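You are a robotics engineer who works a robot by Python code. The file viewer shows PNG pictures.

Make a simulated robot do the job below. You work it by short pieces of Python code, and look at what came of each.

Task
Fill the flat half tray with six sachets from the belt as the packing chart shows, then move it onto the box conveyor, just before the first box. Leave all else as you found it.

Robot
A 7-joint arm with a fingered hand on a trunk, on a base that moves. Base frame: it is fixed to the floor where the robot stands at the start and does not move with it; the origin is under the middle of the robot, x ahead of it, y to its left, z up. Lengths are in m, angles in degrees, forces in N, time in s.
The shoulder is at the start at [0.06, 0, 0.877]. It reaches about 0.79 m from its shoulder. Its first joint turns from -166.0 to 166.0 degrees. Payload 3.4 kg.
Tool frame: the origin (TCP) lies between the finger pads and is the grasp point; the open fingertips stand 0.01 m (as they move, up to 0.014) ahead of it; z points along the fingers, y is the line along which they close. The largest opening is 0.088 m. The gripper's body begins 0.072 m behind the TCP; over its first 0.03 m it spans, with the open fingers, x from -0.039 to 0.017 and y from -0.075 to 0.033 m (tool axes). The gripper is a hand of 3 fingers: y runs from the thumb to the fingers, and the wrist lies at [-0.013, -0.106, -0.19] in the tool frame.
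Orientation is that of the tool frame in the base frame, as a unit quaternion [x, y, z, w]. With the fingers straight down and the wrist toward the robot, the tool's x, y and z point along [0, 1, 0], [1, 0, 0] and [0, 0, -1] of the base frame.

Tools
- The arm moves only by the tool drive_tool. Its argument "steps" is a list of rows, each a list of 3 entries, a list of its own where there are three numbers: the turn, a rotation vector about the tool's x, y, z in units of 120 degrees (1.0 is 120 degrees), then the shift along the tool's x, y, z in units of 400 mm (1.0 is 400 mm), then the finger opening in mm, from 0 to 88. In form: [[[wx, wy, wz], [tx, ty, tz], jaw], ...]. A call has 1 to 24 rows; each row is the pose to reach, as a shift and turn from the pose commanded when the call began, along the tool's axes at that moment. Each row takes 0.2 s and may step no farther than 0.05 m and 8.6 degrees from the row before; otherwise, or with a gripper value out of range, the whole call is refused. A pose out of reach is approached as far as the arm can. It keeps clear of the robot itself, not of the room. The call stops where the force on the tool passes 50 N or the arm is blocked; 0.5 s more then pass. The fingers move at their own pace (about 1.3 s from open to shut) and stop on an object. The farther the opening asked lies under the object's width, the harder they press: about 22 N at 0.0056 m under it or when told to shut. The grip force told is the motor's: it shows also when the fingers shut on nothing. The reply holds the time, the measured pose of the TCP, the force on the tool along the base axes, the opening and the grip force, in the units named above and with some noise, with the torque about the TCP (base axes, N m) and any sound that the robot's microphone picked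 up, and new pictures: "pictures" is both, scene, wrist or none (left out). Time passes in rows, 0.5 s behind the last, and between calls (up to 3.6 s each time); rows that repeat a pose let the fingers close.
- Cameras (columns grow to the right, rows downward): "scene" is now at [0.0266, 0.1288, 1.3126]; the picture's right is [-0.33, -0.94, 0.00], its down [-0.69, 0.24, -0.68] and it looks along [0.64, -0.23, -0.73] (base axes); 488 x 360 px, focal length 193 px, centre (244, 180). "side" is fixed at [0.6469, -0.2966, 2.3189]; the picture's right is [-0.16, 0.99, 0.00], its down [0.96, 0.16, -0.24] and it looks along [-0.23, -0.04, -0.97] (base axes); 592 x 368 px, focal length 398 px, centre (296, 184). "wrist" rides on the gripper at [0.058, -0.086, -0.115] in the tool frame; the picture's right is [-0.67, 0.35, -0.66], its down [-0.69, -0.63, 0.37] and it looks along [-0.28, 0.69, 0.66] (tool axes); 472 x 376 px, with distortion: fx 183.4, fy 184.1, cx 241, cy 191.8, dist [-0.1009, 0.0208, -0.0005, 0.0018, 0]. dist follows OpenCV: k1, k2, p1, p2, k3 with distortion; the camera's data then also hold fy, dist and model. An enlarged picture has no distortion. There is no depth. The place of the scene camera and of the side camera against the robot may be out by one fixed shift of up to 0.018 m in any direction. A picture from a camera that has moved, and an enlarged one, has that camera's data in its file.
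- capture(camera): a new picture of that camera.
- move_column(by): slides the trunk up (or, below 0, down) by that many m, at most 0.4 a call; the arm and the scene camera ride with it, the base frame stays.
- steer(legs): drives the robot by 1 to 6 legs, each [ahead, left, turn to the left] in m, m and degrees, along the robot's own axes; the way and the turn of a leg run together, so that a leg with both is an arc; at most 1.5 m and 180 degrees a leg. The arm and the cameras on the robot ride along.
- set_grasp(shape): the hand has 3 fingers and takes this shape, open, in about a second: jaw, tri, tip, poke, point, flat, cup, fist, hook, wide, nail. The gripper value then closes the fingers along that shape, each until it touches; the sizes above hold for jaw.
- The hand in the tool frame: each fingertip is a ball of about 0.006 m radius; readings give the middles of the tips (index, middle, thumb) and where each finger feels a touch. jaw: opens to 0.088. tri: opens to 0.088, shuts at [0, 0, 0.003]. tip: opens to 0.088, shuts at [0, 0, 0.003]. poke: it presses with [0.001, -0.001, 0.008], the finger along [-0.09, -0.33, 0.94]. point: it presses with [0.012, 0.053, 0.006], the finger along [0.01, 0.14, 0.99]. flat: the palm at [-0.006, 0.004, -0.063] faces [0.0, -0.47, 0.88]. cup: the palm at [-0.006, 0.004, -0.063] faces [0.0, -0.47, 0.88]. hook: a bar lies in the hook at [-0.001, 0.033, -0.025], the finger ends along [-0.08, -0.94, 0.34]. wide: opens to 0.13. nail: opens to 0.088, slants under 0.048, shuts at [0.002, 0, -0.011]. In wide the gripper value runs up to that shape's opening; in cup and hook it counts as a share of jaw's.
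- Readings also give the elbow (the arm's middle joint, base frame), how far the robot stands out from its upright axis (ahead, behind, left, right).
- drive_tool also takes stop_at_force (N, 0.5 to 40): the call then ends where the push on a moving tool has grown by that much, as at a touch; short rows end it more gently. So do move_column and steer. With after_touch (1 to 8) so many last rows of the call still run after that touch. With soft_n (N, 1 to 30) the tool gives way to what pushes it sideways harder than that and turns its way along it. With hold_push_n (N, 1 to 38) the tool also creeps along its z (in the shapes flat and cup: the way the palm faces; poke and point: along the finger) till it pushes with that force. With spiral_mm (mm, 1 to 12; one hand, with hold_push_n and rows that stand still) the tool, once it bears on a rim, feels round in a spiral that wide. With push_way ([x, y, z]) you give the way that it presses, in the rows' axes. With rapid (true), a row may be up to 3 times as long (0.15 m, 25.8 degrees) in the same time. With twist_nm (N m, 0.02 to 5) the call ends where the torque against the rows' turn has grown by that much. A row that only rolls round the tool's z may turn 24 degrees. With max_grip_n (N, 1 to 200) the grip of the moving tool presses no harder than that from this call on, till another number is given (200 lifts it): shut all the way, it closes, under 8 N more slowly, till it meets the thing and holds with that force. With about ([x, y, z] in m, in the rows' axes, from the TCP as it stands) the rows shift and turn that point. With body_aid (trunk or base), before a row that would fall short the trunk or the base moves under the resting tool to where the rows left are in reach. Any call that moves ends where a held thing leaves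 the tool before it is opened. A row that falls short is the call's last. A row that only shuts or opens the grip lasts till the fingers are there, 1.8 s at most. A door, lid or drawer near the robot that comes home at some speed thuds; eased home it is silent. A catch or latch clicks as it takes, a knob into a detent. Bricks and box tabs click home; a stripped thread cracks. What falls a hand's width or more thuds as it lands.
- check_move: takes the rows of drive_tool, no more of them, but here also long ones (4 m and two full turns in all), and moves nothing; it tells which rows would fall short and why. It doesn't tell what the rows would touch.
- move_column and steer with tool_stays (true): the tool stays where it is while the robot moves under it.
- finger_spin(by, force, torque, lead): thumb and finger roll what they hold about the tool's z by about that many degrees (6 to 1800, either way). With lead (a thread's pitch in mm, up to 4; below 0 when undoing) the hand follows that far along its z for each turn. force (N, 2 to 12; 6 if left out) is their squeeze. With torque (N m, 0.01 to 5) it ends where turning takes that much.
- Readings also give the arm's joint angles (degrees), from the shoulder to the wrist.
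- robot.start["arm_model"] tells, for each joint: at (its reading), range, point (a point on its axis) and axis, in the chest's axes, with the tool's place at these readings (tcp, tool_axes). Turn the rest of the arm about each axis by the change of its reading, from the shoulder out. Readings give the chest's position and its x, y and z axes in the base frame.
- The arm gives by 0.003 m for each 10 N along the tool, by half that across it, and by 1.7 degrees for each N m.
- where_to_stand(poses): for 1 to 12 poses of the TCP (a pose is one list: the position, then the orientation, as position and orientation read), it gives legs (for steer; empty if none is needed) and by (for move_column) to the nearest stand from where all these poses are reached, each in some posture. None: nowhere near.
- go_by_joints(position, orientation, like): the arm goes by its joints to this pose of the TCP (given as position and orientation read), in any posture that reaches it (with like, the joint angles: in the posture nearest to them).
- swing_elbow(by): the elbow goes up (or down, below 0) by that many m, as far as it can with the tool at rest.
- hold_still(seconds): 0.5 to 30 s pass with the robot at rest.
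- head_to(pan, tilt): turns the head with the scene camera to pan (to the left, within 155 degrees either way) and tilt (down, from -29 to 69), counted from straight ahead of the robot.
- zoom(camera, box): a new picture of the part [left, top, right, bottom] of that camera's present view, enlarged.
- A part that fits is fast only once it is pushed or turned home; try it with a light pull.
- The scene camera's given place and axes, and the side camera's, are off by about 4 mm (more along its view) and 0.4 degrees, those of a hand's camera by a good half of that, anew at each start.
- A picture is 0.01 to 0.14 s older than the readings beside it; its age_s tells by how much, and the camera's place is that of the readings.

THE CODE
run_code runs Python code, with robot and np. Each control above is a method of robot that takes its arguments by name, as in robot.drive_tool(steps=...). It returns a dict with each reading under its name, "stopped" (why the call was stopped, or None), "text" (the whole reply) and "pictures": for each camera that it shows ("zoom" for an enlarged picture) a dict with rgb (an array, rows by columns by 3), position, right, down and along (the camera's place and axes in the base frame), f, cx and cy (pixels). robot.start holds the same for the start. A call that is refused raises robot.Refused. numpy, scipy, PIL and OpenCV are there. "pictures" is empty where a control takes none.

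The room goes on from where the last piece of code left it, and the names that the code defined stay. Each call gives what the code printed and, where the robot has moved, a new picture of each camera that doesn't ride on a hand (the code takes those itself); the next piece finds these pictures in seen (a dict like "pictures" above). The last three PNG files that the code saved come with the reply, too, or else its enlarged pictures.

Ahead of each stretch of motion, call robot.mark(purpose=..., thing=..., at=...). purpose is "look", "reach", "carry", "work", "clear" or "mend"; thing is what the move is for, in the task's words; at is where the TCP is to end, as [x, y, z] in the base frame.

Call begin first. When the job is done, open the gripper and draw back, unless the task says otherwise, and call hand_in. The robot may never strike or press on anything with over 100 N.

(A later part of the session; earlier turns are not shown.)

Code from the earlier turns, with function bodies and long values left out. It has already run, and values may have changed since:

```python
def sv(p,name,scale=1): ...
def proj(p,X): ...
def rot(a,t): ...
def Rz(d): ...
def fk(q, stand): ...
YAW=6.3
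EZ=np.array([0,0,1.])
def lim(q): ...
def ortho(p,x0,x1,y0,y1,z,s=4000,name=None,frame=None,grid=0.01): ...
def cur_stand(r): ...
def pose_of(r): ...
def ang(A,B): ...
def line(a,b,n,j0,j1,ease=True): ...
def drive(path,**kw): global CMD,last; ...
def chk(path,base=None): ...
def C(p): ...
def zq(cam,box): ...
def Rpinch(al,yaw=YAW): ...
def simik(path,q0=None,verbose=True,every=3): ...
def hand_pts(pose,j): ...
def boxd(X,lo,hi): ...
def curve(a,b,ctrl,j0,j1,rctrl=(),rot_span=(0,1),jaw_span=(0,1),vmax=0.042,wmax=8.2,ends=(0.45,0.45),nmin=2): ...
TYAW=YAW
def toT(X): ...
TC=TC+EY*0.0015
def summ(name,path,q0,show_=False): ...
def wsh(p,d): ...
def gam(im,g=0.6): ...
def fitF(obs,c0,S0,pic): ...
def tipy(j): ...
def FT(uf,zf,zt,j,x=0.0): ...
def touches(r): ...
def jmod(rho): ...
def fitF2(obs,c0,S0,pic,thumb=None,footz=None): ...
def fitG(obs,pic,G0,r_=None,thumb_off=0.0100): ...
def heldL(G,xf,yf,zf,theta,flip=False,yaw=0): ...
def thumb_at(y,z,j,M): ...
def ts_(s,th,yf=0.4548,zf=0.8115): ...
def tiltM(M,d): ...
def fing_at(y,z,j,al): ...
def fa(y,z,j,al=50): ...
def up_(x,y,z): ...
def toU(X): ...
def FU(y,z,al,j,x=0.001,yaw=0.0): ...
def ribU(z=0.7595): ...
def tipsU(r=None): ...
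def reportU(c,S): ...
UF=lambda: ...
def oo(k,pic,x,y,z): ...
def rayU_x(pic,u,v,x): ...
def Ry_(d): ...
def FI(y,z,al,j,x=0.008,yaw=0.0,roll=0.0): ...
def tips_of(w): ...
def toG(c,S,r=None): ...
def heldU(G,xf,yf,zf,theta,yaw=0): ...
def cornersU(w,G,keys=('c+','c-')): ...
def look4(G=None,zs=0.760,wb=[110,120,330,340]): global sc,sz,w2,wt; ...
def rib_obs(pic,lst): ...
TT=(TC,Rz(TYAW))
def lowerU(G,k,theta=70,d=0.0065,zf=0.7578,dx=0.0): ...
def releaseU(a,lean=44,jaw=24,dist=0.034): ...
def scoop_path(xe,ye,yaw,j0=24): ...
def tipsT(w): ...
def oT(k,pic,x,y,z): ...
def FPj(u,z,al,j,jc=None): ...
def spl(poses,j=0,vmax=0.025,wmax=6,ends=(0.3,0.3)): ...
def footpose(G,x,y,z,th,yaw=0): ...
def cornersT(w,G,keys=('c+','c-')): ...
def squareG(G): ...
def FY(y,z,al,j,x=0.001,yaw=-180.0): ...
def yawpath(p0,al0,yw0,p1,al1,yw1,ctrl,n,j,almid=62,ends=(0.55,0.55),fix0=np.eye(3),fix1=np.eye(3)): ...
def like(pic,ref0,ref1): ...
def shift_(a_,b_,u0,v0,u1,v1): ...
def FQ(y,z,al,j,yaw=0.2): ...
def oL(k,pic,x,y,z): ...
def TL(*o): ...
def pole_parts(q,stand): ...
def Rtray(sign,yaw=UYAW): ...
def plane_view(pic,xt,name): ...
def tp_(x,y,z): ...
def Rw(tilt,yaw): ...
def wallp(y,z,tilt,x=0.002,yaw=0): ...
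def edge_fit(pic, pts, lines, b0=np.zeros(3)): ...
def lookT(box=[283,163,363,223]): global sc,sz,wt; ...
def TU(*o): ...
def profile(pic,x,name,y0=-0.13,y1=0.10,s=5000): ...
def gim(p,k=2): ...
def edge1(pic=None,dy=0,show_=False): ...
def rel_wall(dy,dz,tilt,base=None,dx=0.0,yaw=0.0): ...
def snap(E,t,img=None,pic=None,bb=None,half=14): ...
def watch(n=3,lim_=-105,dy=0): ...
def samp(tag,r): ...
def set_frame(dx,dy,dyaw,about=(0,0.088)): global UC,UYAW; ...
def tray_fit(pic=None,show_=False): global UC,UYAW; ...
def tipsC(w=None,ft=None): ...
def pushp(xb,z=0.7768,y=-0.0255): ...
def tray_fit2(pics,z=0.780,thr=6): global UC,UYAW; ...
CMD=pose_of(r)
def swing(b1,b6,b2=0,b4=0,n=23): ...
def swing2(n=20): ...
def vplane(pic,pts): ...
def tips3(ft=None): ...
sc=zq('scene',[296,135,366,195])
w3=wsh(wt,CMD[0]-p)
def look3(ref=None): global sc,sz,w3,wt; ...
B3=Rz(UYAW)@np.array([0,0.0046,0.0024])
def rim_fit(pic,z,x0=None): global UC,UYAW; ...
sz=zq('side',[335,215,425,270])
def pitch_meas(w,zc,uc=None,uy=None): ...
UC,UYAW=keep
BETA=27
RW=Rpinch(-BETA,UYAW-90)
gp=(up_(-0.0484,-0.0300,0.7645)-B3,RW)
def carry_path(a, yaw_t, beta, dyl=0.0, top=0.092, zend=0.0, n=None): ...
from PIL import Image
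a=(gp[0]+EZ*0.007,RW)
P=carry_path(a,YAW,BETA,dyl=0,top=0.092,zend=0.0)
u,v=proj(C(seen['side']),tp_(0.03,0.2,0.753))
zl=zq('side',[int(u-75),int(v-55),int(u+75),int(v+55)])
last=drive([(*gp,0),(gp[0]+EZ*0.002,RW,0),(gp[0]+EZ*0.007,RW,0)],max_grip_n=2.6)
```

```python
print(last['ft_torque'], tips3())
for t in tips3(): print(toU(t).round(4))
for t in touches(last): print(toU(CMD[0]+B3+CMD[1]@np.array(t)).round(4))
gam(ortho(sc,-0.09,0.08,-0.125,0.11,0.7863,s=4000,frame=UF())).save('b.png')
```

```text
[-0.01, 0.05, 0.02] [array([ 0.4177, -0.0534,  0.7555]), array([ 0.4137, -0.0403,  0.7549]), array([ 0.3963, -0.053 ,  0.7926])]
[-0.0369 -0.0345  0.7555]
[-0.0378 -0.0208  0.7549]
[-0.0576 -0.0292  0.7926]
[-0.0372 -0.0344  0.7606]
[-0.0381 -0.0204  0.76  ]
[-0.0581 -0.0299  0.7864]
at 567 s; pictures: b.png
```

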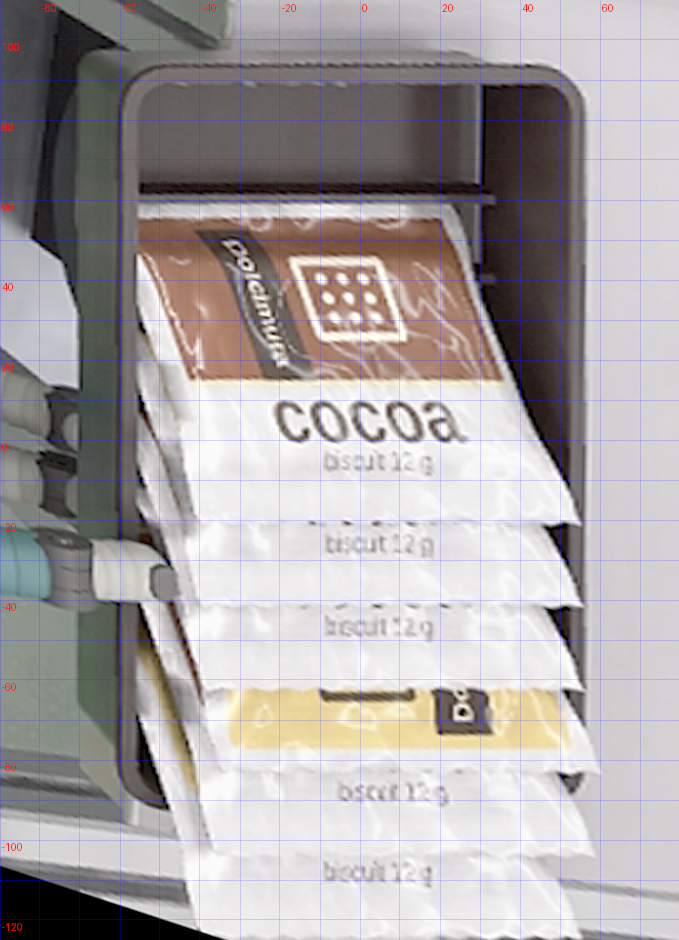

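```python
P=carry_path(CMD,YAW-0.25,BETA,dyl=0.0035,top=0.092,zend=0.0003)
for w in P: print(toT(w[0]+B3).round(4), w[2])
rel=(CMD[1].T@(UC-np.r_[(CMD[0]+B3)[:2],0]), UYAW)
M0=CMD[1].copy()
last=drive(P,max_grip_n=2.6)
print(last['text'])
UC=np.r_[(CMD[0]+B3+CMD[1]@rel[0])[:2],0]; UYAW=YAW
print(toT(UC))
look3()
print(pitch_meas(w3,0.0))
rim_fit(sz,0.780)
```

```text
[-0.1136 -0.0347  0.7843] 0.0
[-0.1136 -0.0286  0.8134] 0.0
[-0.1139  0.0002  0.8436] 0.0
[-0.1143  0.041   0.8555] 0.0
[-0.1146  0.0835  0.8594] 0.0
[-0.115   0.1261  0.8595] 0.0
[-0.1154  0.1686  0.8551] 0.0
[-0.1157  0.2075  0.8389] 0.0
[-0.1159  0.2251  0.801 ] 0.0
[-0.1159  0.2269  0.7733] 0.0
[-0.1159  0.227   0.7648] 0.0
{'time_s': 569.6, 'position': [0.3742, 0.2051, 0.7615], 'orientation': [-0.388, 0.35, -0.568, 0.636], 'ft_force': [0.3, -0.2, -1.3], 'gripper_width': 0.0281, 'grasp_force': 2.9, 'joint angles': [35.6, 104.3, 48.3, 104.6, -27.6, -74.0, 123.2], 'stopped': None}
time_s: 569.6
position: [0.3742, 0.2051, 0.7615]
orientation: [-0.388, 0.35, -0.568, 0.636]
ft_force: [0.3, -0.2, -1.3]
ft_torque: [-0.03, 0.04, -0.02]
gripper_width: 0.0281
grasp_force: 2.9
shape: wide
fingertips: [[0.0059, 0.0192, 0.0032], [-0.009, 0.0191, 0.0031], [0.0007, -0.0215, 0.0027]]
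touch: [[0.0047, 0.0149, 0.0053], [-0.0089, 0.0149, 0.0047], [0.0004, -0.0168, -0.0003]]
joint angles: [35.6, 104.3, 48.3, 104.6, -27.6, -74.0, 123.2]
elbow: [0.1024, -0.0479, 0.9589]
joints allow a turn about the tool's z of: [40.0, -100.0]
trunk travel left (down, up): [-0.518, 0.072]
robot x, y, heading: [-0.1746, 0.0757, 0.2]
stands out: [0.57, 0.27, 0.279, 0.279]
chest position: [-0.1752, 0.0739, 1.0444]
chest axes: [[1.0, 0.0031, 0.0001], [-0.0031, 1.0, -0.0005], [-0.0001, 0.0005, 1.0]]
head pan, tilt: [11.9, 57.9]
[-0.0664  0.2565  0.    ]
(-0.4, 0.778, 6e-05)
tray T [-65.3 256.3] yaw 6.77 n 81 22 med res 4e-05
at 570 s; pictures: scene, side, c.png, a.png, b.png
```

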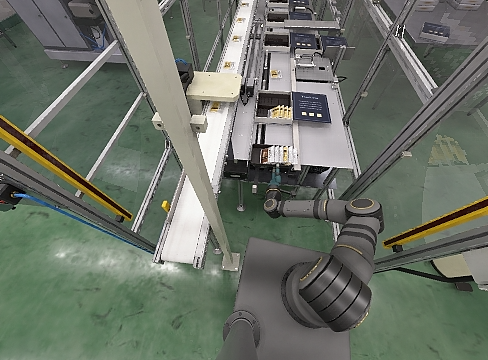

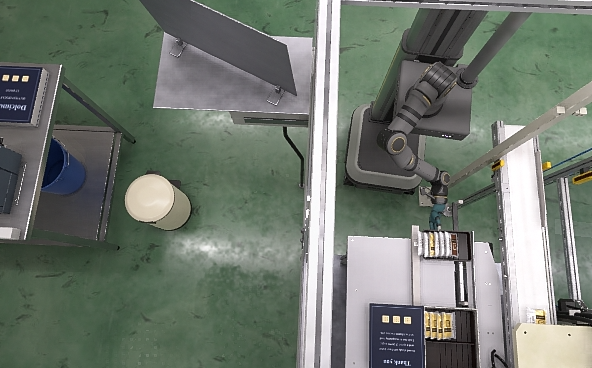

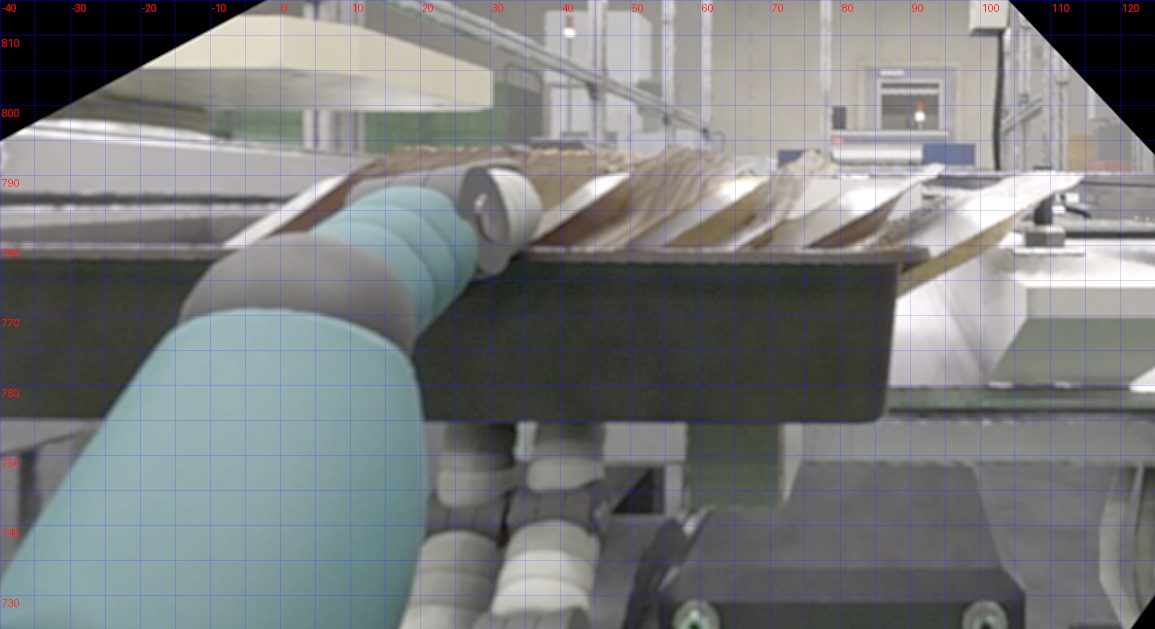

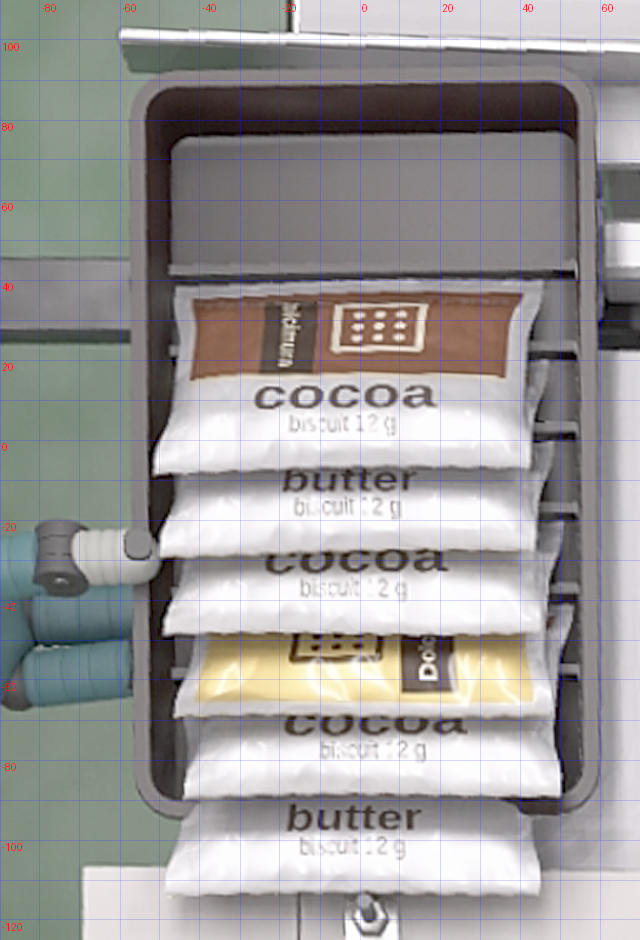

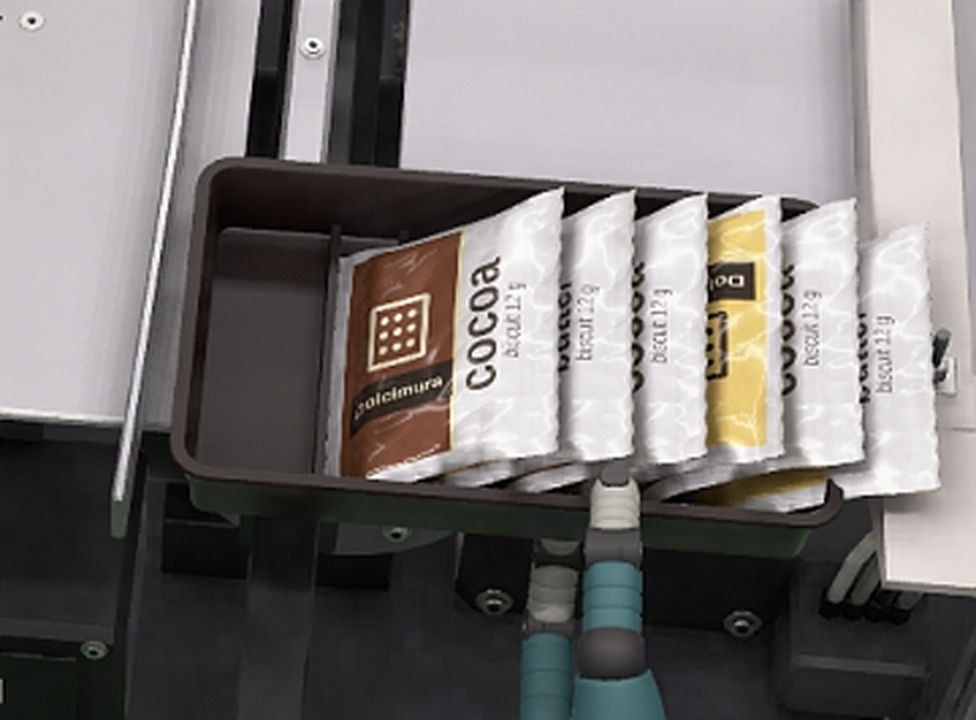

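```python
robot.mark(purpose='clear',thing='the filled half tray',at=[float(v) for v in CMD[0].round(3)])
last=drive([(CMD[0]-EZ*0.0003,CMD[1],46)],max_grip_n=2.6)
print(last['text'])
look3()
print(pitch_meas(w3,0.0))
rim_fit(sz,0.780)
```

```text
{'time_s': 571.0, 'position': [0.3742, 0.2054, 0.7613], 'orientation': [-0.388, 0.35, -0.568, 0.636], 'ft_force': [-1.3, -0.3, 0.0], 'gripper_width': 0.0461, 'grasp_force': 0.1, 'joint angles': [35.5, 104.4, 48.3, 104.5, -27.7, -74.1, 123.2], 'stopped': None}
time_s: 571.0
position: [0.3742, 0.2054, 0.7613]
orientation: [-0.388, 0.35, -0.568, 0.636]
ft_force: [-1.3, -0.3, 0.0]
ft_torque: [0.02, 0.01, -0.01]
gripper_width: 0.0461
grasp_force: 0.1
shape: wide
fingertips: [[0.0046, 0.0282, 0.0032], [-0.0094, 0.0284, 0.0024], [-0.0005, -0.0297, 0.0032]]
joint angles: [35.5, 104.4, 48.3, 104.5, -27.7, -74.1, 123.2]
elbow: [0.1027, -0.053, 0.9582]
joints allow a turn about the tool's z of: [40.0, -100.0]
trunk travel left (down, up): [-0.518, 0.072]
robot x, y, heading: [-0.1746, 0.0757, 0.2]
stands out: [0.575, 0.27, 0.279, 0.279]
chest position: [-0.1753, 0.0738, 1.0444]
chest axes: [[1.0, 0.003, 0.0001], [-0.003, 1.0, -0.0005], [-0.0001, 0.0005, 1.0]]
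head pan, tilt: [11.9, 57.9]
(0.01, 0.7778, 5e-05)
tray T [-64.3 257.6] yaw 7.75 n 70 22 med res 1e-05
at 571 s; pictures: scene, side, c.png, a.png, b.png
```

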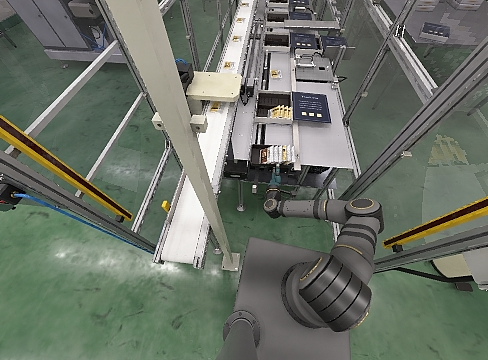

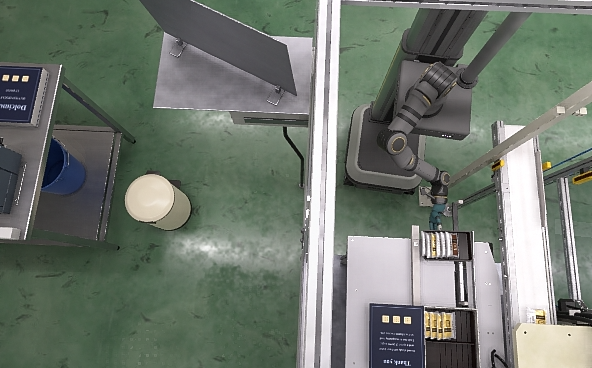

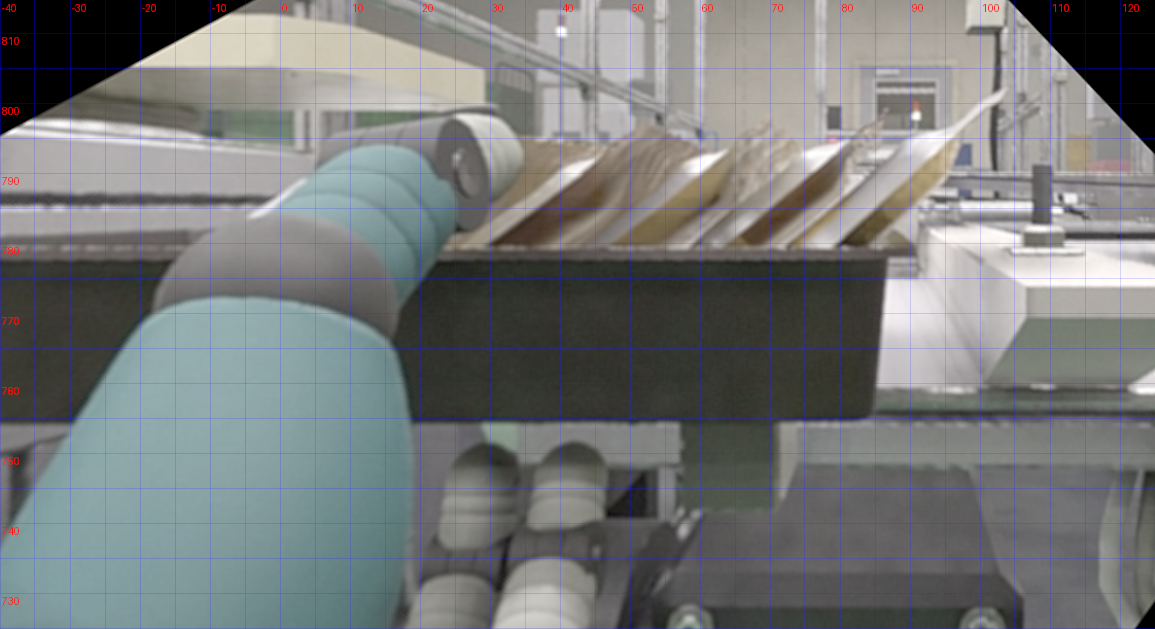

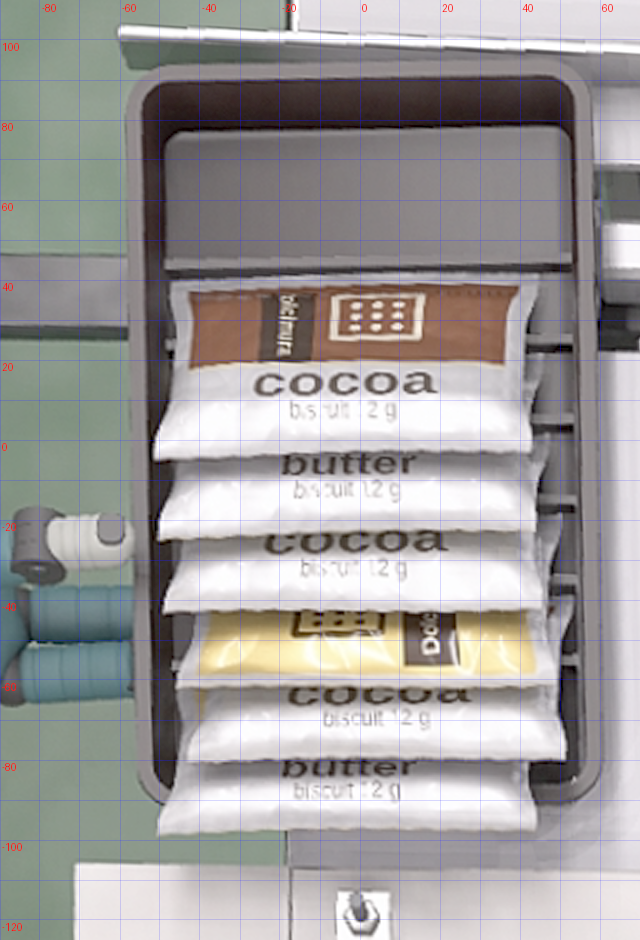

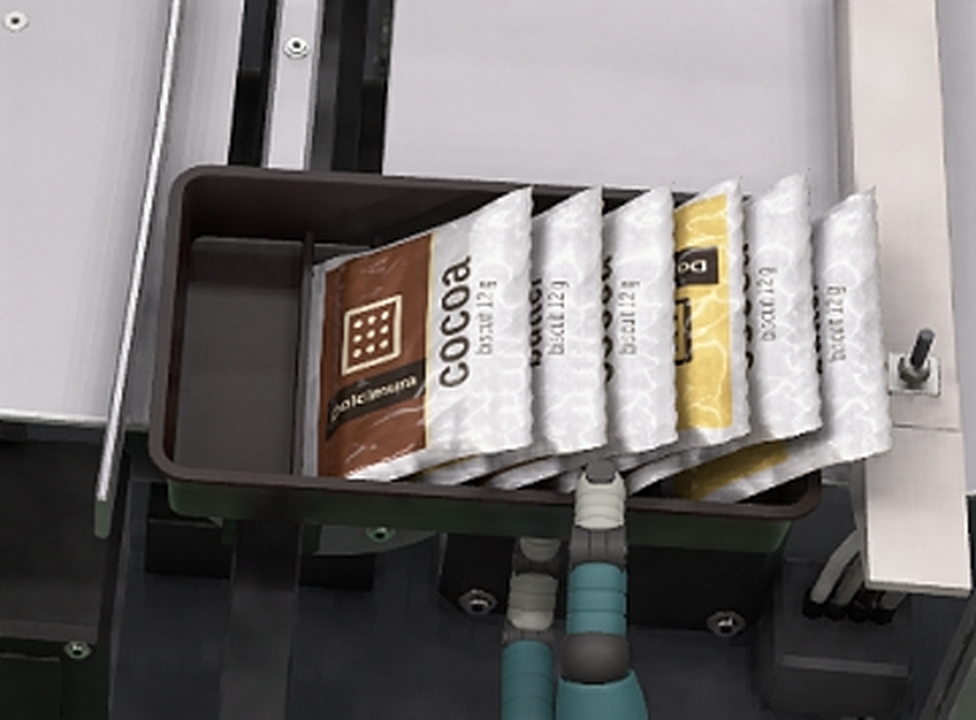

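```python
TI,TM,TH=np.array([0.0052,0.0284,0.0029]),np.array([-0.0088,0.0286,0.0028]),np.array([0,-0.0298,0.0025])
def Rsq(p,yaw=YAW):
    d=(TI-TH)/np.linalg.norm(TI-TH); z=np.array([0,0,1.]); z=z-d*(d@z); z/=np.linalg.norm(z); A=np.c_[np.cross(d,z),d,z]
    a=np.radians(p); zb=np.array([np.cos(a),0,-np.sin(a)]); yb=np.array([0,-1.,0]); Bm=np.c_[np.cross(yb,zb),yb,zb]
    return Rz(yaw)@Bm@A.T
def pushpose(xT,yT,z,p,yaw=YAW):
    M=Rsq(p,yaw); return (tp_(xT,yT,z)-M@((TI+TH)/2)-B3,M)
OB={'plate':((-0.0865,-0.12,0.70),(0.3,0.44,0.7528)),'rail':((-0.138,0.124,0.74),(0.2,0.151,0.776)),'bolt':((-0.07,0.135,0.77),(-0.06,0.146,0.795)),
    'guide':((-0.128,0.354,0.75),(0.2,0.364,0.774)),'bar':((-0.26,0.296,0.70),(-0.08,0.328,0.752)),'peg':((-0.26,0.305,0.70),(-0.225,0.336,0.774)),'beltframe':((-0.6,0.44,0.6),(0.2,0.7,0.80))}
def body_pts(q,st_,j=46):
    p,M,pts,axs=fk(q,st_); L=[]
    def seg(a,b,r,nm,n=6):
        for t in np.linspace(0,1,n): L.append((a+(b-a)*t,r,nm))
    seg(pts[3],pts[4],.05,'fore1'); seg(pts[4],pts[5],.042,'fore2',10); seg(pts[5]-axs[5]*.025,pts[5]+axs[5]*.025,.045,'j6',3); seg(pts[5],pts[6],.045,'w')
    seg(pts[6],p+M@[-0.011,-0.04,-0.095],.035,'flange')
    L.append((p+M@[0.058,-0.086,-0.115],.025,'cam'))
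    for x in (-0.029,0.007):
        for y in (-0.065,-0.02,0.023):
            for z in (-0.082,-0.095): L.append((p+M@[x,y,z],.012,'palm'))
    for X,r_ in hand_pts((p,M),j): L.append((X,r_,'fing'))
    for x in (0.008,-0.014): seg(p+M@[x,0.045,-0.028],p+M@[x,0.03,-0.075],.011,'prox',4)
    seg(p+M@[0,-0.035,-0.02],p+M@[0,-0.04,-0.07],.014,'thumb',4)
    return [(X+B3,r_,nm) for X,r_,nm in L]
def clr(path,qs,ob,j=46):
    st_=cur_stand(last); out=[]
    for w,q in zip(path,qs):
        bp=body_pts(q,st_,w[2] if len(w)>2 else j)
        out.append({k:min((round((boxd(toT(X),lo,hi)-r_)*1000),nm) for X,r_,nm in bp) for k,(lo,hi) in ob.items()})
    return out
for p in (15,20,25,30,40):
    a=pushpose(-0.0643-0.0585-0.016,0.233,0.7775,p); b=pushpose(0.066-0.0585-0.006,0.231,0.7775,p)
    P1=curve(CMD,a,[CMD[0]+Rz(YAW)@[-0.07,0,0],a[0]+Rz(YAW)@[-0.04,0,0]],46,46,rot_span=(0.15,0.95)); P2=line(a,b,6,46,46)
    qs=summ('p%d'%p,P1+P2,np.array(last['joint angles']))
    print('   at a',qs[len(P1)-1].round(0))
    c=clr(P1+P2,qs,OB); print('   ',{k:min(x[k] for x in c) for k in OB})
```

```text
p15 20 end [  1.  97.  54.  64.  25. -85.  30.] lim 6 err 0.0000 pole 0.070 self -0.092 dq 8
   at a [  12.   93.   51.  102.   24. -109.   43.]
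    {'plate': (2, 'palm'), 'rail': (23, 'fing'), 'bolt': (28, 'fing'), 'guide': (16, 'w'), 'bar': (5, 'j6'), 'peg': (-16, 'j6'), 'beltframe': (50, 'j6')}
p20 20 end [  2.  95.  54.  65.  30. -84.  25.] lim 8 err 0.0000 pole 0.072 self -0.092 dq 8
   at a [  12.   90.   52.  104.   29. -106.   40.]
    {'plate': (5, 'fing'), 'rail': (24, 'fing'), 'bolt': (28, 'fing'), 'guide': (23, 'w'), 'bar': (16, 'w'), 'peg': (-3, 'palm'), 'beltframe': (58, 'j6')}
p25 21 end [  2.  92.  55.  66.  36. -82.  21.] lim 11 err 0.0000 pole 0.075 self -0.092 dq 8
   at a [  12.   87.   53.  105.   35. -104.   37.]
    {'plate': (5, 'fing'), 'rail': (24, 'fing'), 'bolt': (28, 'fing'), 'guide': (31, 'w'), 'bar': (15, 'w'), 'peg': (4, 'palm'), 'beltframe': (67, 'j6')}
p30 21 end [  2.  91.  55.  65.  41. -81.  16.] lim 14 err 0.0000 pole 0.078 self -0.092 dq 8
   at a [  12.   84.   54.  105.   41. -101.   34.]
    {'plate': (6, 'fing'), 'rail': (24, 'fing'), 'bolt': (28, 'fing'), 'guide': (40, 'w'), 'bar': (15, 'w'), 'peg': (12, 'palm'), 'beltframe': (71, 'j6')}
p40 22 end [  0.  88.  55.  62.  53. -79.   4.] lim 14 err 0.0000 pole 0.087 self -0.092 dq 9
   at a [ 12.  79.  55. 104.  52. -95.  27.]
    {'plate': (7, 'fing'), 'rail': (24, 'fing'), 'bolt': (28, 'fing'), 'guide': (55, 'palm'), 'bar': (15, 'w'), 'peg': (23, 'w'), 'beltframe': (82, 'j6')}
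at 571 s; pictures: none, as the robot has not moved
```

```python
tc=toT(UC); PP=36
yc=tc[1]-0.0245
a=pushpose(tc[0]-0.0585-0.006-0.010,yc,0.7765,PP); b=pushpose(0.066-0.0585-0.006,yc-0.002,0.7765,PP)
OB2=dict(OB); OB2['tray']=((tc[0]-0.0585+0.0005,0.16,0.7528),(0,0.352,0.7795)); OB2['sach']=((tc[0]-0.051,0.15,0.77),(0,0.30,0.803))
XT=Rz(YAW)@[1,0,0]
best=None
for back in (0.06,0.075):
  for rs in (0.18,0.25):
    for Rm in (Rpinch(15,YAW-90),Rpinch(30,YAW-90),Rpinch(20,YAW-90)@rot([0,0,1],np.radians(-25))):
        P1=curve(CMD,a,[CMD[0]-XT*back-EZ*0.002,a[0]-XT*0.025+EZ*0.004],46,46,rctrl=[Rm],rot_span=(rs,0.97),ends=(0.4,0.35))
        qs=np.array(simik(P1,verbose=False))
        c=clr(P1,qs,OB2); print(back,rs,len(P1),'dq',np.abs(np.diff(np.vstack([last['joint angles'],qs]),axis=0)).max().round(0),'lim',min(lim(q).min() for q in qs).round(0),qs[-1].round(0),{k:min(x[k] for x in c) for k in ('rail','bar','peg','guide','sach')},[x['tray'][0] for x in c])
```

```text
0.06 0.18 17 dq 11.0 lim 14.0 [  8.  76.  50. 105.  53. -93.  33.] {'rail': (36, 'fing'), 'bar': (15, 'w'), 'peg': (20, 'palm'), 'guide': (78, 'thumb'), 'sach': (17, 'fing')} [6, 10, 18, 24, 29, 31, 33, 31, 28, 26, 24, 21, 19, 17, 15, 13, 10]
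0.06 0.18 17 dq 13.0 lim 14.0 [  7.  75.  49. 105.  54. -92.  34.] {'rail': (36, 'fing'), 'bar': (15, 'w'), 'peg': (20, 'palm'), 'guide': (78, 'thumb'), 'sach': (17, 'fing')} [6, 10, 17, 24, 29, 32, 30, 28, 26, 24, 22, 19, 17, 16, 14, 13, 10]
0.06 0.18 16 dq 10.0 lim 14.0 [ 10.  79.  53. 105.  50. -96.  31.] {'rail': (36, 'fing'), 'bar': (15, 'w'), 'peg': (20, 'palm'), 'guide': (78, 'thumb'), 'sach': (17, 'fing')} [6, 9, 16, 21, 26, 29, 31, 31, 29, 26, 24, 21, 18, 16, 14, 10]
0.06 0.25 17 dq 11.0 lim 14.0 [  8.  76.  50. 105.  53. -93.  33.] {'rail': (36, 'fing'), 'bar': (15, 'w'), 'peg': (20, 'palm'), 'guide': (78, 'thumb'), 'sach': (17, 'fing')} [6, 12, 19, 25, 29, 31, 32, 31, 28, 26, 23, 21, 18, 16, 14, 13, 10]
0.06 0.25 17 dq 13.0 lim 14.0 [  8.  75.  49. 105.  54. -93.  34.] {'rail': (36, 'fing'), 'bar': (15, 'w'), 'peg': (20, 'palm'), 'guide': (78, 'thumb'), 'sach': (17, 'fing')} [6, 12, 19, 25, 30, 33, 31, 28, 26, 23, 21, 19, 17, 15, 14, 13, 10]
0.06 0.25 16 dq 10.0 lim 14.0 [ 11.  79.  53. 105.  50. -96.  31.] {'rail': (36, 'fing'), 'bar': (15, 'w'), 'peg': (20, 'palm'), 'guide': (78, 'thumb'), 'sach': (17, 'fing')} [6, 11, 18, 23, 27, 29, 31, 31, 28, 26, 23, 20, 18, 15, 14, 10]
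0.075 0.18 17 dq 11.0 lim 14.0 [  9.  77.  50. 105.  52. -94.  33.] {'rail': (36, 'fing'), 'bar': (15, 'w'), 'peg': (20, 'palm'), 'guide': (78, 'thumb'), 'sach': (17, 'fing')} [6, 13, 23, 30, 34, 37, 37, 34, 32, 29, 26, 23, 20, 17, 15, 13, 10]
0.075 0.18 17 dq 13.0 lim 14.0 [  8.  76.  49. 105.  53. -93.  34.] {'rail': (36, 'fing'), 'bar': (15, 'w'), 'peg': (20, 'palm'), 'guide': (78, 'thumb'), 'sach': (17, 'fing')} [6, 13, 22, 29, 35, 37, 35, 32, 29, 27, 24, 21, 19, 16, 14, 13, 10]
0.075 0.18 16 dq 10.0 lim 14.0 [ 11.  79.  53. 105.  49. -96.  31.] {'rail': (36, 'fing'), 'bar': (15, 'w'), 'peg': (20, 'palm'), 'guide': (78, 'thumb'), 'sach': (17, 'fing')} [6, 12, 21, 27, 32, 35, 37, 35, 32, 29, 26, 23, 19, 16, 14, 10]
0.075 0.25 17 dq 11.0 lim 14.0 [  9.  77.  51. 105.  52. -94.  33.] {'rail': (36, 'fing'), 'bar': (15, 'w'), 'peg': (20, 'palm'), 'guide': (78, 'thumb'), 'sach': (17, 'fing')} [6, 16, 24, 30, 34, 36, 37, 34, 31, 28, 25, 22, 19, 17, 15, 13, 10]
0.075 0.25 18 dq 12.0 lim 14.0 [  8.  76.  50. 105.  53. -93.  34.] {'rail': (36, 'fing'), 'bar': (15, 'w'), 'peg': (20, 'palm'), 'guide': (78, 'thumb'), 'sach': (17, 'fing')} [6, 15, 23, 29, 34, 37, 36, 33, 30, 28, 25, 22, 20, 17, 16, 14, 13, 10]
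0.075 0.25 16 dq 10.0 lim 14.0 [ 11.  79.  53. 105.  49. -96.  31.] {'rail': (36, 'fing'), 'bar': (15, 'w'), 'peg': (20, 'palm'), 'guide': (78, 'thumb'), 'sach': (17, 'fing')} [6, 16, 23, 28, 32, 35, 36, 35, 32, 29, 25, 22, 19, 16, 14, 10]
at 571 s; pictures: none, as the robot has not moved
```

```python
Rm=Rpinch(20,YAW-90)@rot([0,0,1],np.radians(-25))
P1=curve(CMD,a,[CMD[0]-XT*0.062-EZ*0.002,a[0]-XT*0.025+EZ*0.004],46,46,rctrl=[Rm],rot_span=(0.24,0.97),ends=(0.4,0.35))
qs=np.array(simik(P1,verbose=False)); c=clr(P1,qs,OB2)
print([x['bar'][0] for x in c],[x['peg'][0] for x in c],[x['tray'][0] for x in c],[x['plate'][0] for x in c])
t=chk(P1); print(t)
assert 'every row is in reach' in t and min(x['bar'][0] for x in c)>=12 and min(x['peg'][0] for x in c)>=15
robot.mark(purpose='reach',thing='the filled half tray, to push it up to the first box',at=[float(v) for v in a[0].round(3)])
last=drive(P1)
print(last['text'])
for t in tips3(): print(toU(t).round(4))
u,v=proj(C(seen['side']),tp_(0.0,0.25,0.77)); sz=zq('side',[int(u-55),int(v-42),int(u+55),int(v+42)])
gam(ortho(sz,-0.2,0.18,0.11,0.38,0.778,s=3000,frame=TT)).save('a.png')
w=robot.capture(camera='wrist')['pictures']['wrist']; Image.fromarray(w['rgb']).resize((944,752),Image.LANCZOS).save('c.png')
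```

```text
[15, 23, 25, 30, 33, 37, 40, 43, 45, 47, 49, 46, 42, 38, 35, 33] [23, 30, 30, 30, 30, 32, 33, 34, 35, 35, 34, 33, 31, 26, 22, 20] [6, 12, 18, 23, 27, 30, 32, 31, 29, 26, 23, 21, 18, 15, 14, 10] [23, 43, 51, 57, 62, 65, 67, 69, 69, 68, 66, 64, 61, 58, 55, 51]
every row is in reach
fingertips at the last pose, as now bent (base frame): [[0.353, 0.18, 0.775], [0.345, 0.18, 0.763], [0.347, 0.238, 0.775]]
{'time_s': 574.8, 'position': [0.3469, 0.2089, 0.7747], 'orientation': [0.891, 0.009, 0.453, -0.042], 'ft_force': [-0.8, -0.1, 0.1], 'gripper_width': 0.0475, 'grasp_force': 0.1, 'joint angles': [9.8, 77.3, 52.0, 104.8, 51.1, -94.5, 31.8], 'stopped': None}
time_s: 574.8
position: [0.3469, 0.2089, 0.7747]
orientation: [0.891, 0.009, 0.453, -0.042]
ft_force: [-0.8, -0.1, 0.1]
ft_torque: [-0.03, -0.01, 0.04]
gripper_width: 0.0475
grasp_force: 0.1
shape: wide
fingertips: [[0.0049, 0.0288, 0.0029], [-0.0094, 0.0284, 0.0024], [-0.0005, -0.0297, 0.0032]]
joint angles: [9.8, 77.3, 52.0, 104.8, 51.1, -94.5, 31.8]
elbow: [0.1462, 0.0554, 1.0784]
joints allow a turn about the tool's z of: [190.0, -360.0]
trunk travel left (down, up): [-0.518, 0.072]
robot x, y, heading: [-0.1746, 0.0757, 0.2]
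stands out: [0.541, 0.27, 0.283, 0.279]
chest position: [-0.1767, 0.0728, 1.0421]
chest axes: [[1.0, 0.003, 0.0], [-0.003, 1.0, -0.0007], [0.0, 0.0007, 1.0]]
head pan, tilt: [11.9, 57.9]
[-0.076  -0.0522  0.7762]
[-0.0847 -0.0503  0.765 ]
[-0.0741  0.0065  0.7757]
at 575 s; pictures: scene, side, a.png, c.png
```

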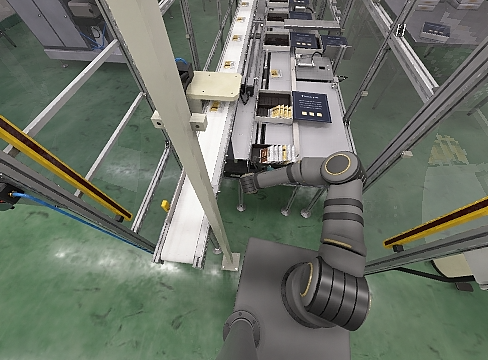

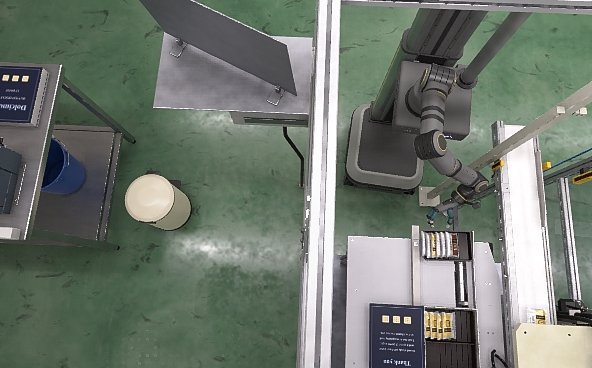

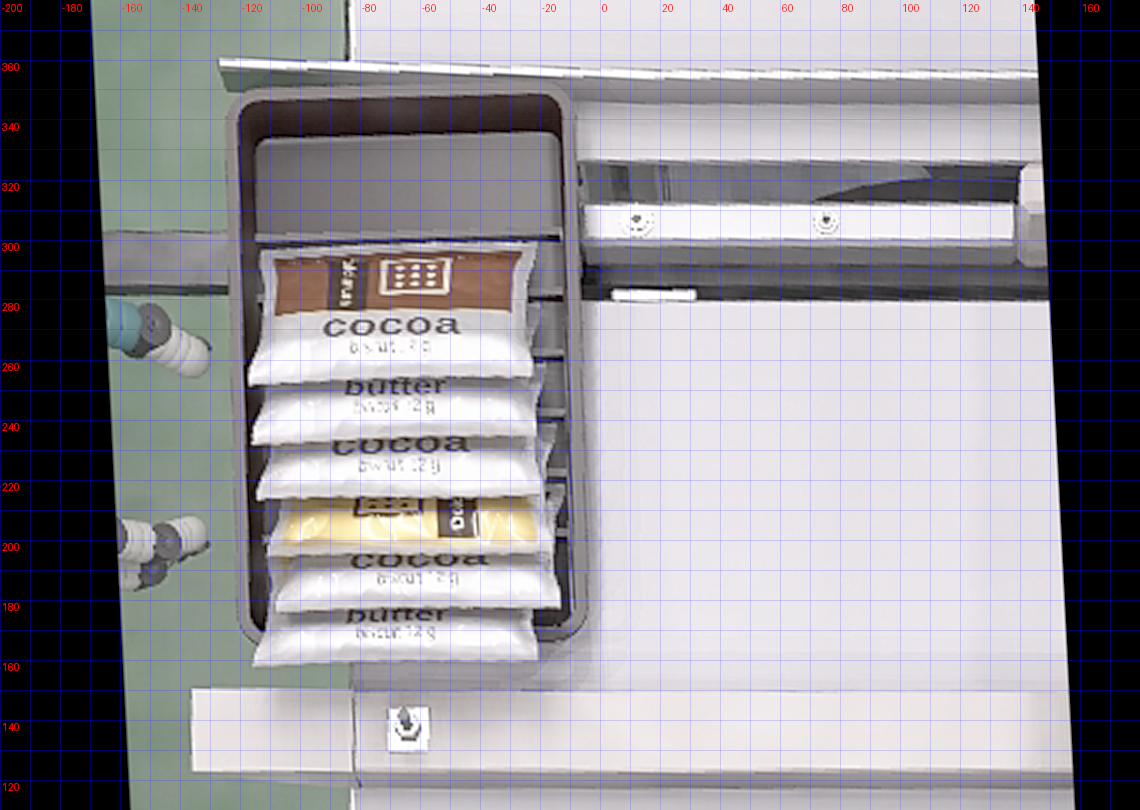

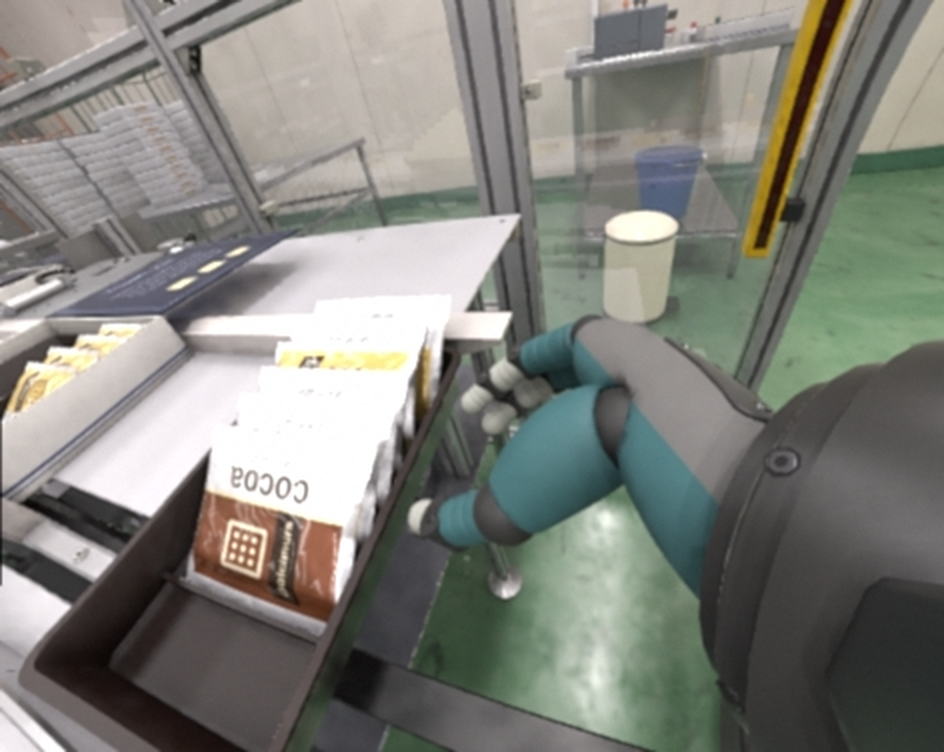

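```python
p,M=pose_of(last)
wt=zq('wrist',[0,150,130,320]); w3=wsh(wt,CMD[0]+B3-p)
A=gam(ortho(w3,-0.03,0.17,0.24,0.37,0.7528,s=4000,frame=TT),0.9); Bm=gam(ortho(sz,-0.03,0.17,0.24,0.37,0.7528,s=4000,frame=TT),0.9)
im=Image.new('RGB',(800,1040)); im.paste(A,(0,0)); im.paste(Bm,(0,520)); im.save('a.png')
sv(wt,'b.png',2)
```

```text
at 575 s; pictures: a.png, b.png
```

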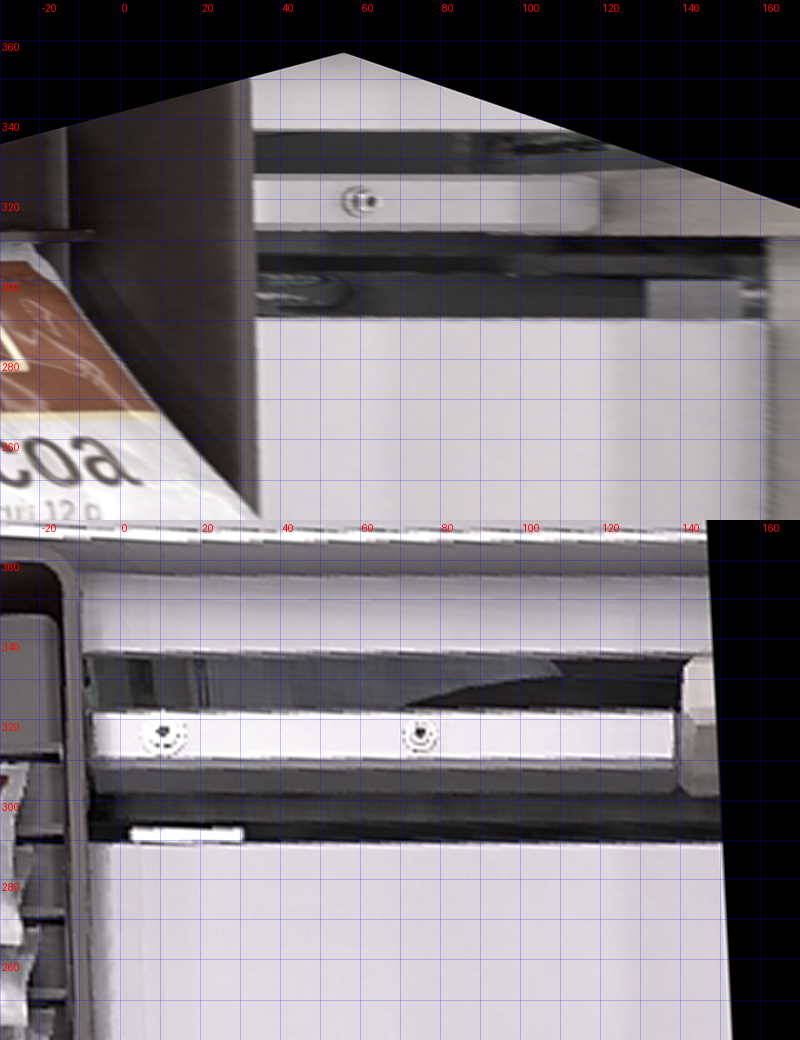

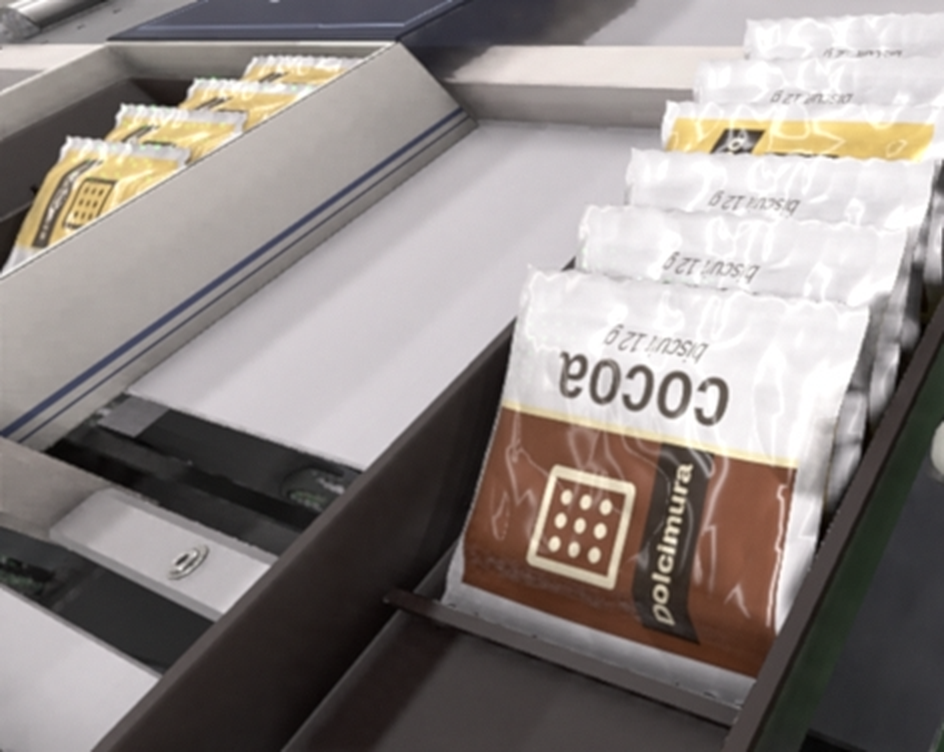

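```python
b=pushpose(0.066-0.0585-0.006,yc-0.003,0.7765,PP)
fr=np.cumsum([6.5,10,18,25,28,25,17,8.5,2]); fr=fr/fr[-1]
P2=[(CMD[0]+(b[0]-CMD[0])*f,b[1],46) for f in fr]+[(b[0]-XT*0.005,b[1],46),(b[0]-XT*0.015+EZ*0.004,b[1],46)]
qs=np.array(simik(P2,verbose=False)); c=clr(P2,qs,OB); print({k:min(x[k] for x in c) for k in OB}, qs[-1].round(0))
t=chk(P2); print(t); assert 'every row is in reach' in t and min(x['plate'][0] for x in c)>=4 and min(x['peg'][0] for x in c)>=15
robot.mark(purpose='work',thing='the filled half tray, pushed along the box conveyor to just before the first box',at=[float(v) for v in b[0].round(3)])
last=drive(P2)
print(last['text'])
UC=tp_(0.067,tc[1]-0.003,0); UYAW=YAW
u,v=proj(C(seen['side']),tp_(0.08,0.25,0.77)); sz=zq('side',[int(u-50),int(v-40),int(u+50),int(v+40)])
rim_fit(sz,0.780)
gam(ortho(sz,-0.07,0.23,0.11,0.38,0.778,s=3500,frame=TT)).save('a.png')
w=robot.capture(camera='wrist')['pictures']['wrist']; Image.fromarray(w['rgb']).resize((944,752),Image.LANCZOS).save('c.png')
u,v=proj(C(seen['scene']),up_(0.02,0,0.78)); sc=zq('scene',[int(u-32),int(v-24),int(u+32),int(v+24)]); sv(sc,'b.png',2)
```

```text
{'plate': (6, 'fing'), 'rail': (23, 'fing'), 'bolt': (28, 'fing'), 'guide': (50, 'w'), 'bar': (34, 'thumb'), 'peg': (21, 'palm'), 'beltframe': (78, 'j6')} [  1.  84.  51.  70.  52. -80.  13.]
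every row is in reach
fingertips at the last pose, as now bent (base frame): [[0.478, 0.19, 0.779], [0.47, 0.191, 0.767], [0.472, 0.249, 0.779]]
{'time_s': 577.6, 'position': [0.4711, 0.2186, 0.7775], 'orientation': [0.891, 0.008, 0.453, -0.043], 'ft_force': [-0.3, 0.2, 0.2], 'gripper_width': 0.0475, 'grasp_force': 0.1, 'joint angles': [1.6, 84.5, 51.3, 70.2, 51.5, -79.9, 13.0], 'stopped': None}
time_s: 577.6
position: [0.4711, 0.2186, 0.7775]
orientation: [0.891, 0.008, 0.453, -0.043]
ft_force: [-0.3, 0.2, 0.2]
ft_torque: [-0.02, 0.0, -0.03]
gripper_width: 0.0475
grasp_force: 0.1
shape: wide
fingertips: [[0.0049, 0.0288, 0.0029], [-0.0094, 0.0284, 0.0024], [-0.0005, -0.0297, 0.0032]]
joint angles: [1.6, 84.5, 51.3, 70.2, 51.5, -79.9, 13.0]
elbow: [0.1459, 0.0923, 1.0487]
joints allow a turn about the tool's z of: [190.0, -360.0]
trunk travel left (down, up): [-0.518, 0.072]
robot x, y, heading: [-0.1746, 0.0757, 0.2]
stands out: [0.665, 0.27, 0.288, 0.279]
chest position: [-0.1749, 0.0747, 1.043]
chest axes: [[1.0, 0.003, -0.0001], [-0.003, 1.0, -0.0008], [0.0001, 0.0008, 1.0]]
head pan, tilt: [11.9, 57.9]
tray T [ 65. 253.] yaw 5.47 n 85 22 med res 0.0002
at 578 s; pictures: scene, side, a.png, c.png, b.png
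```

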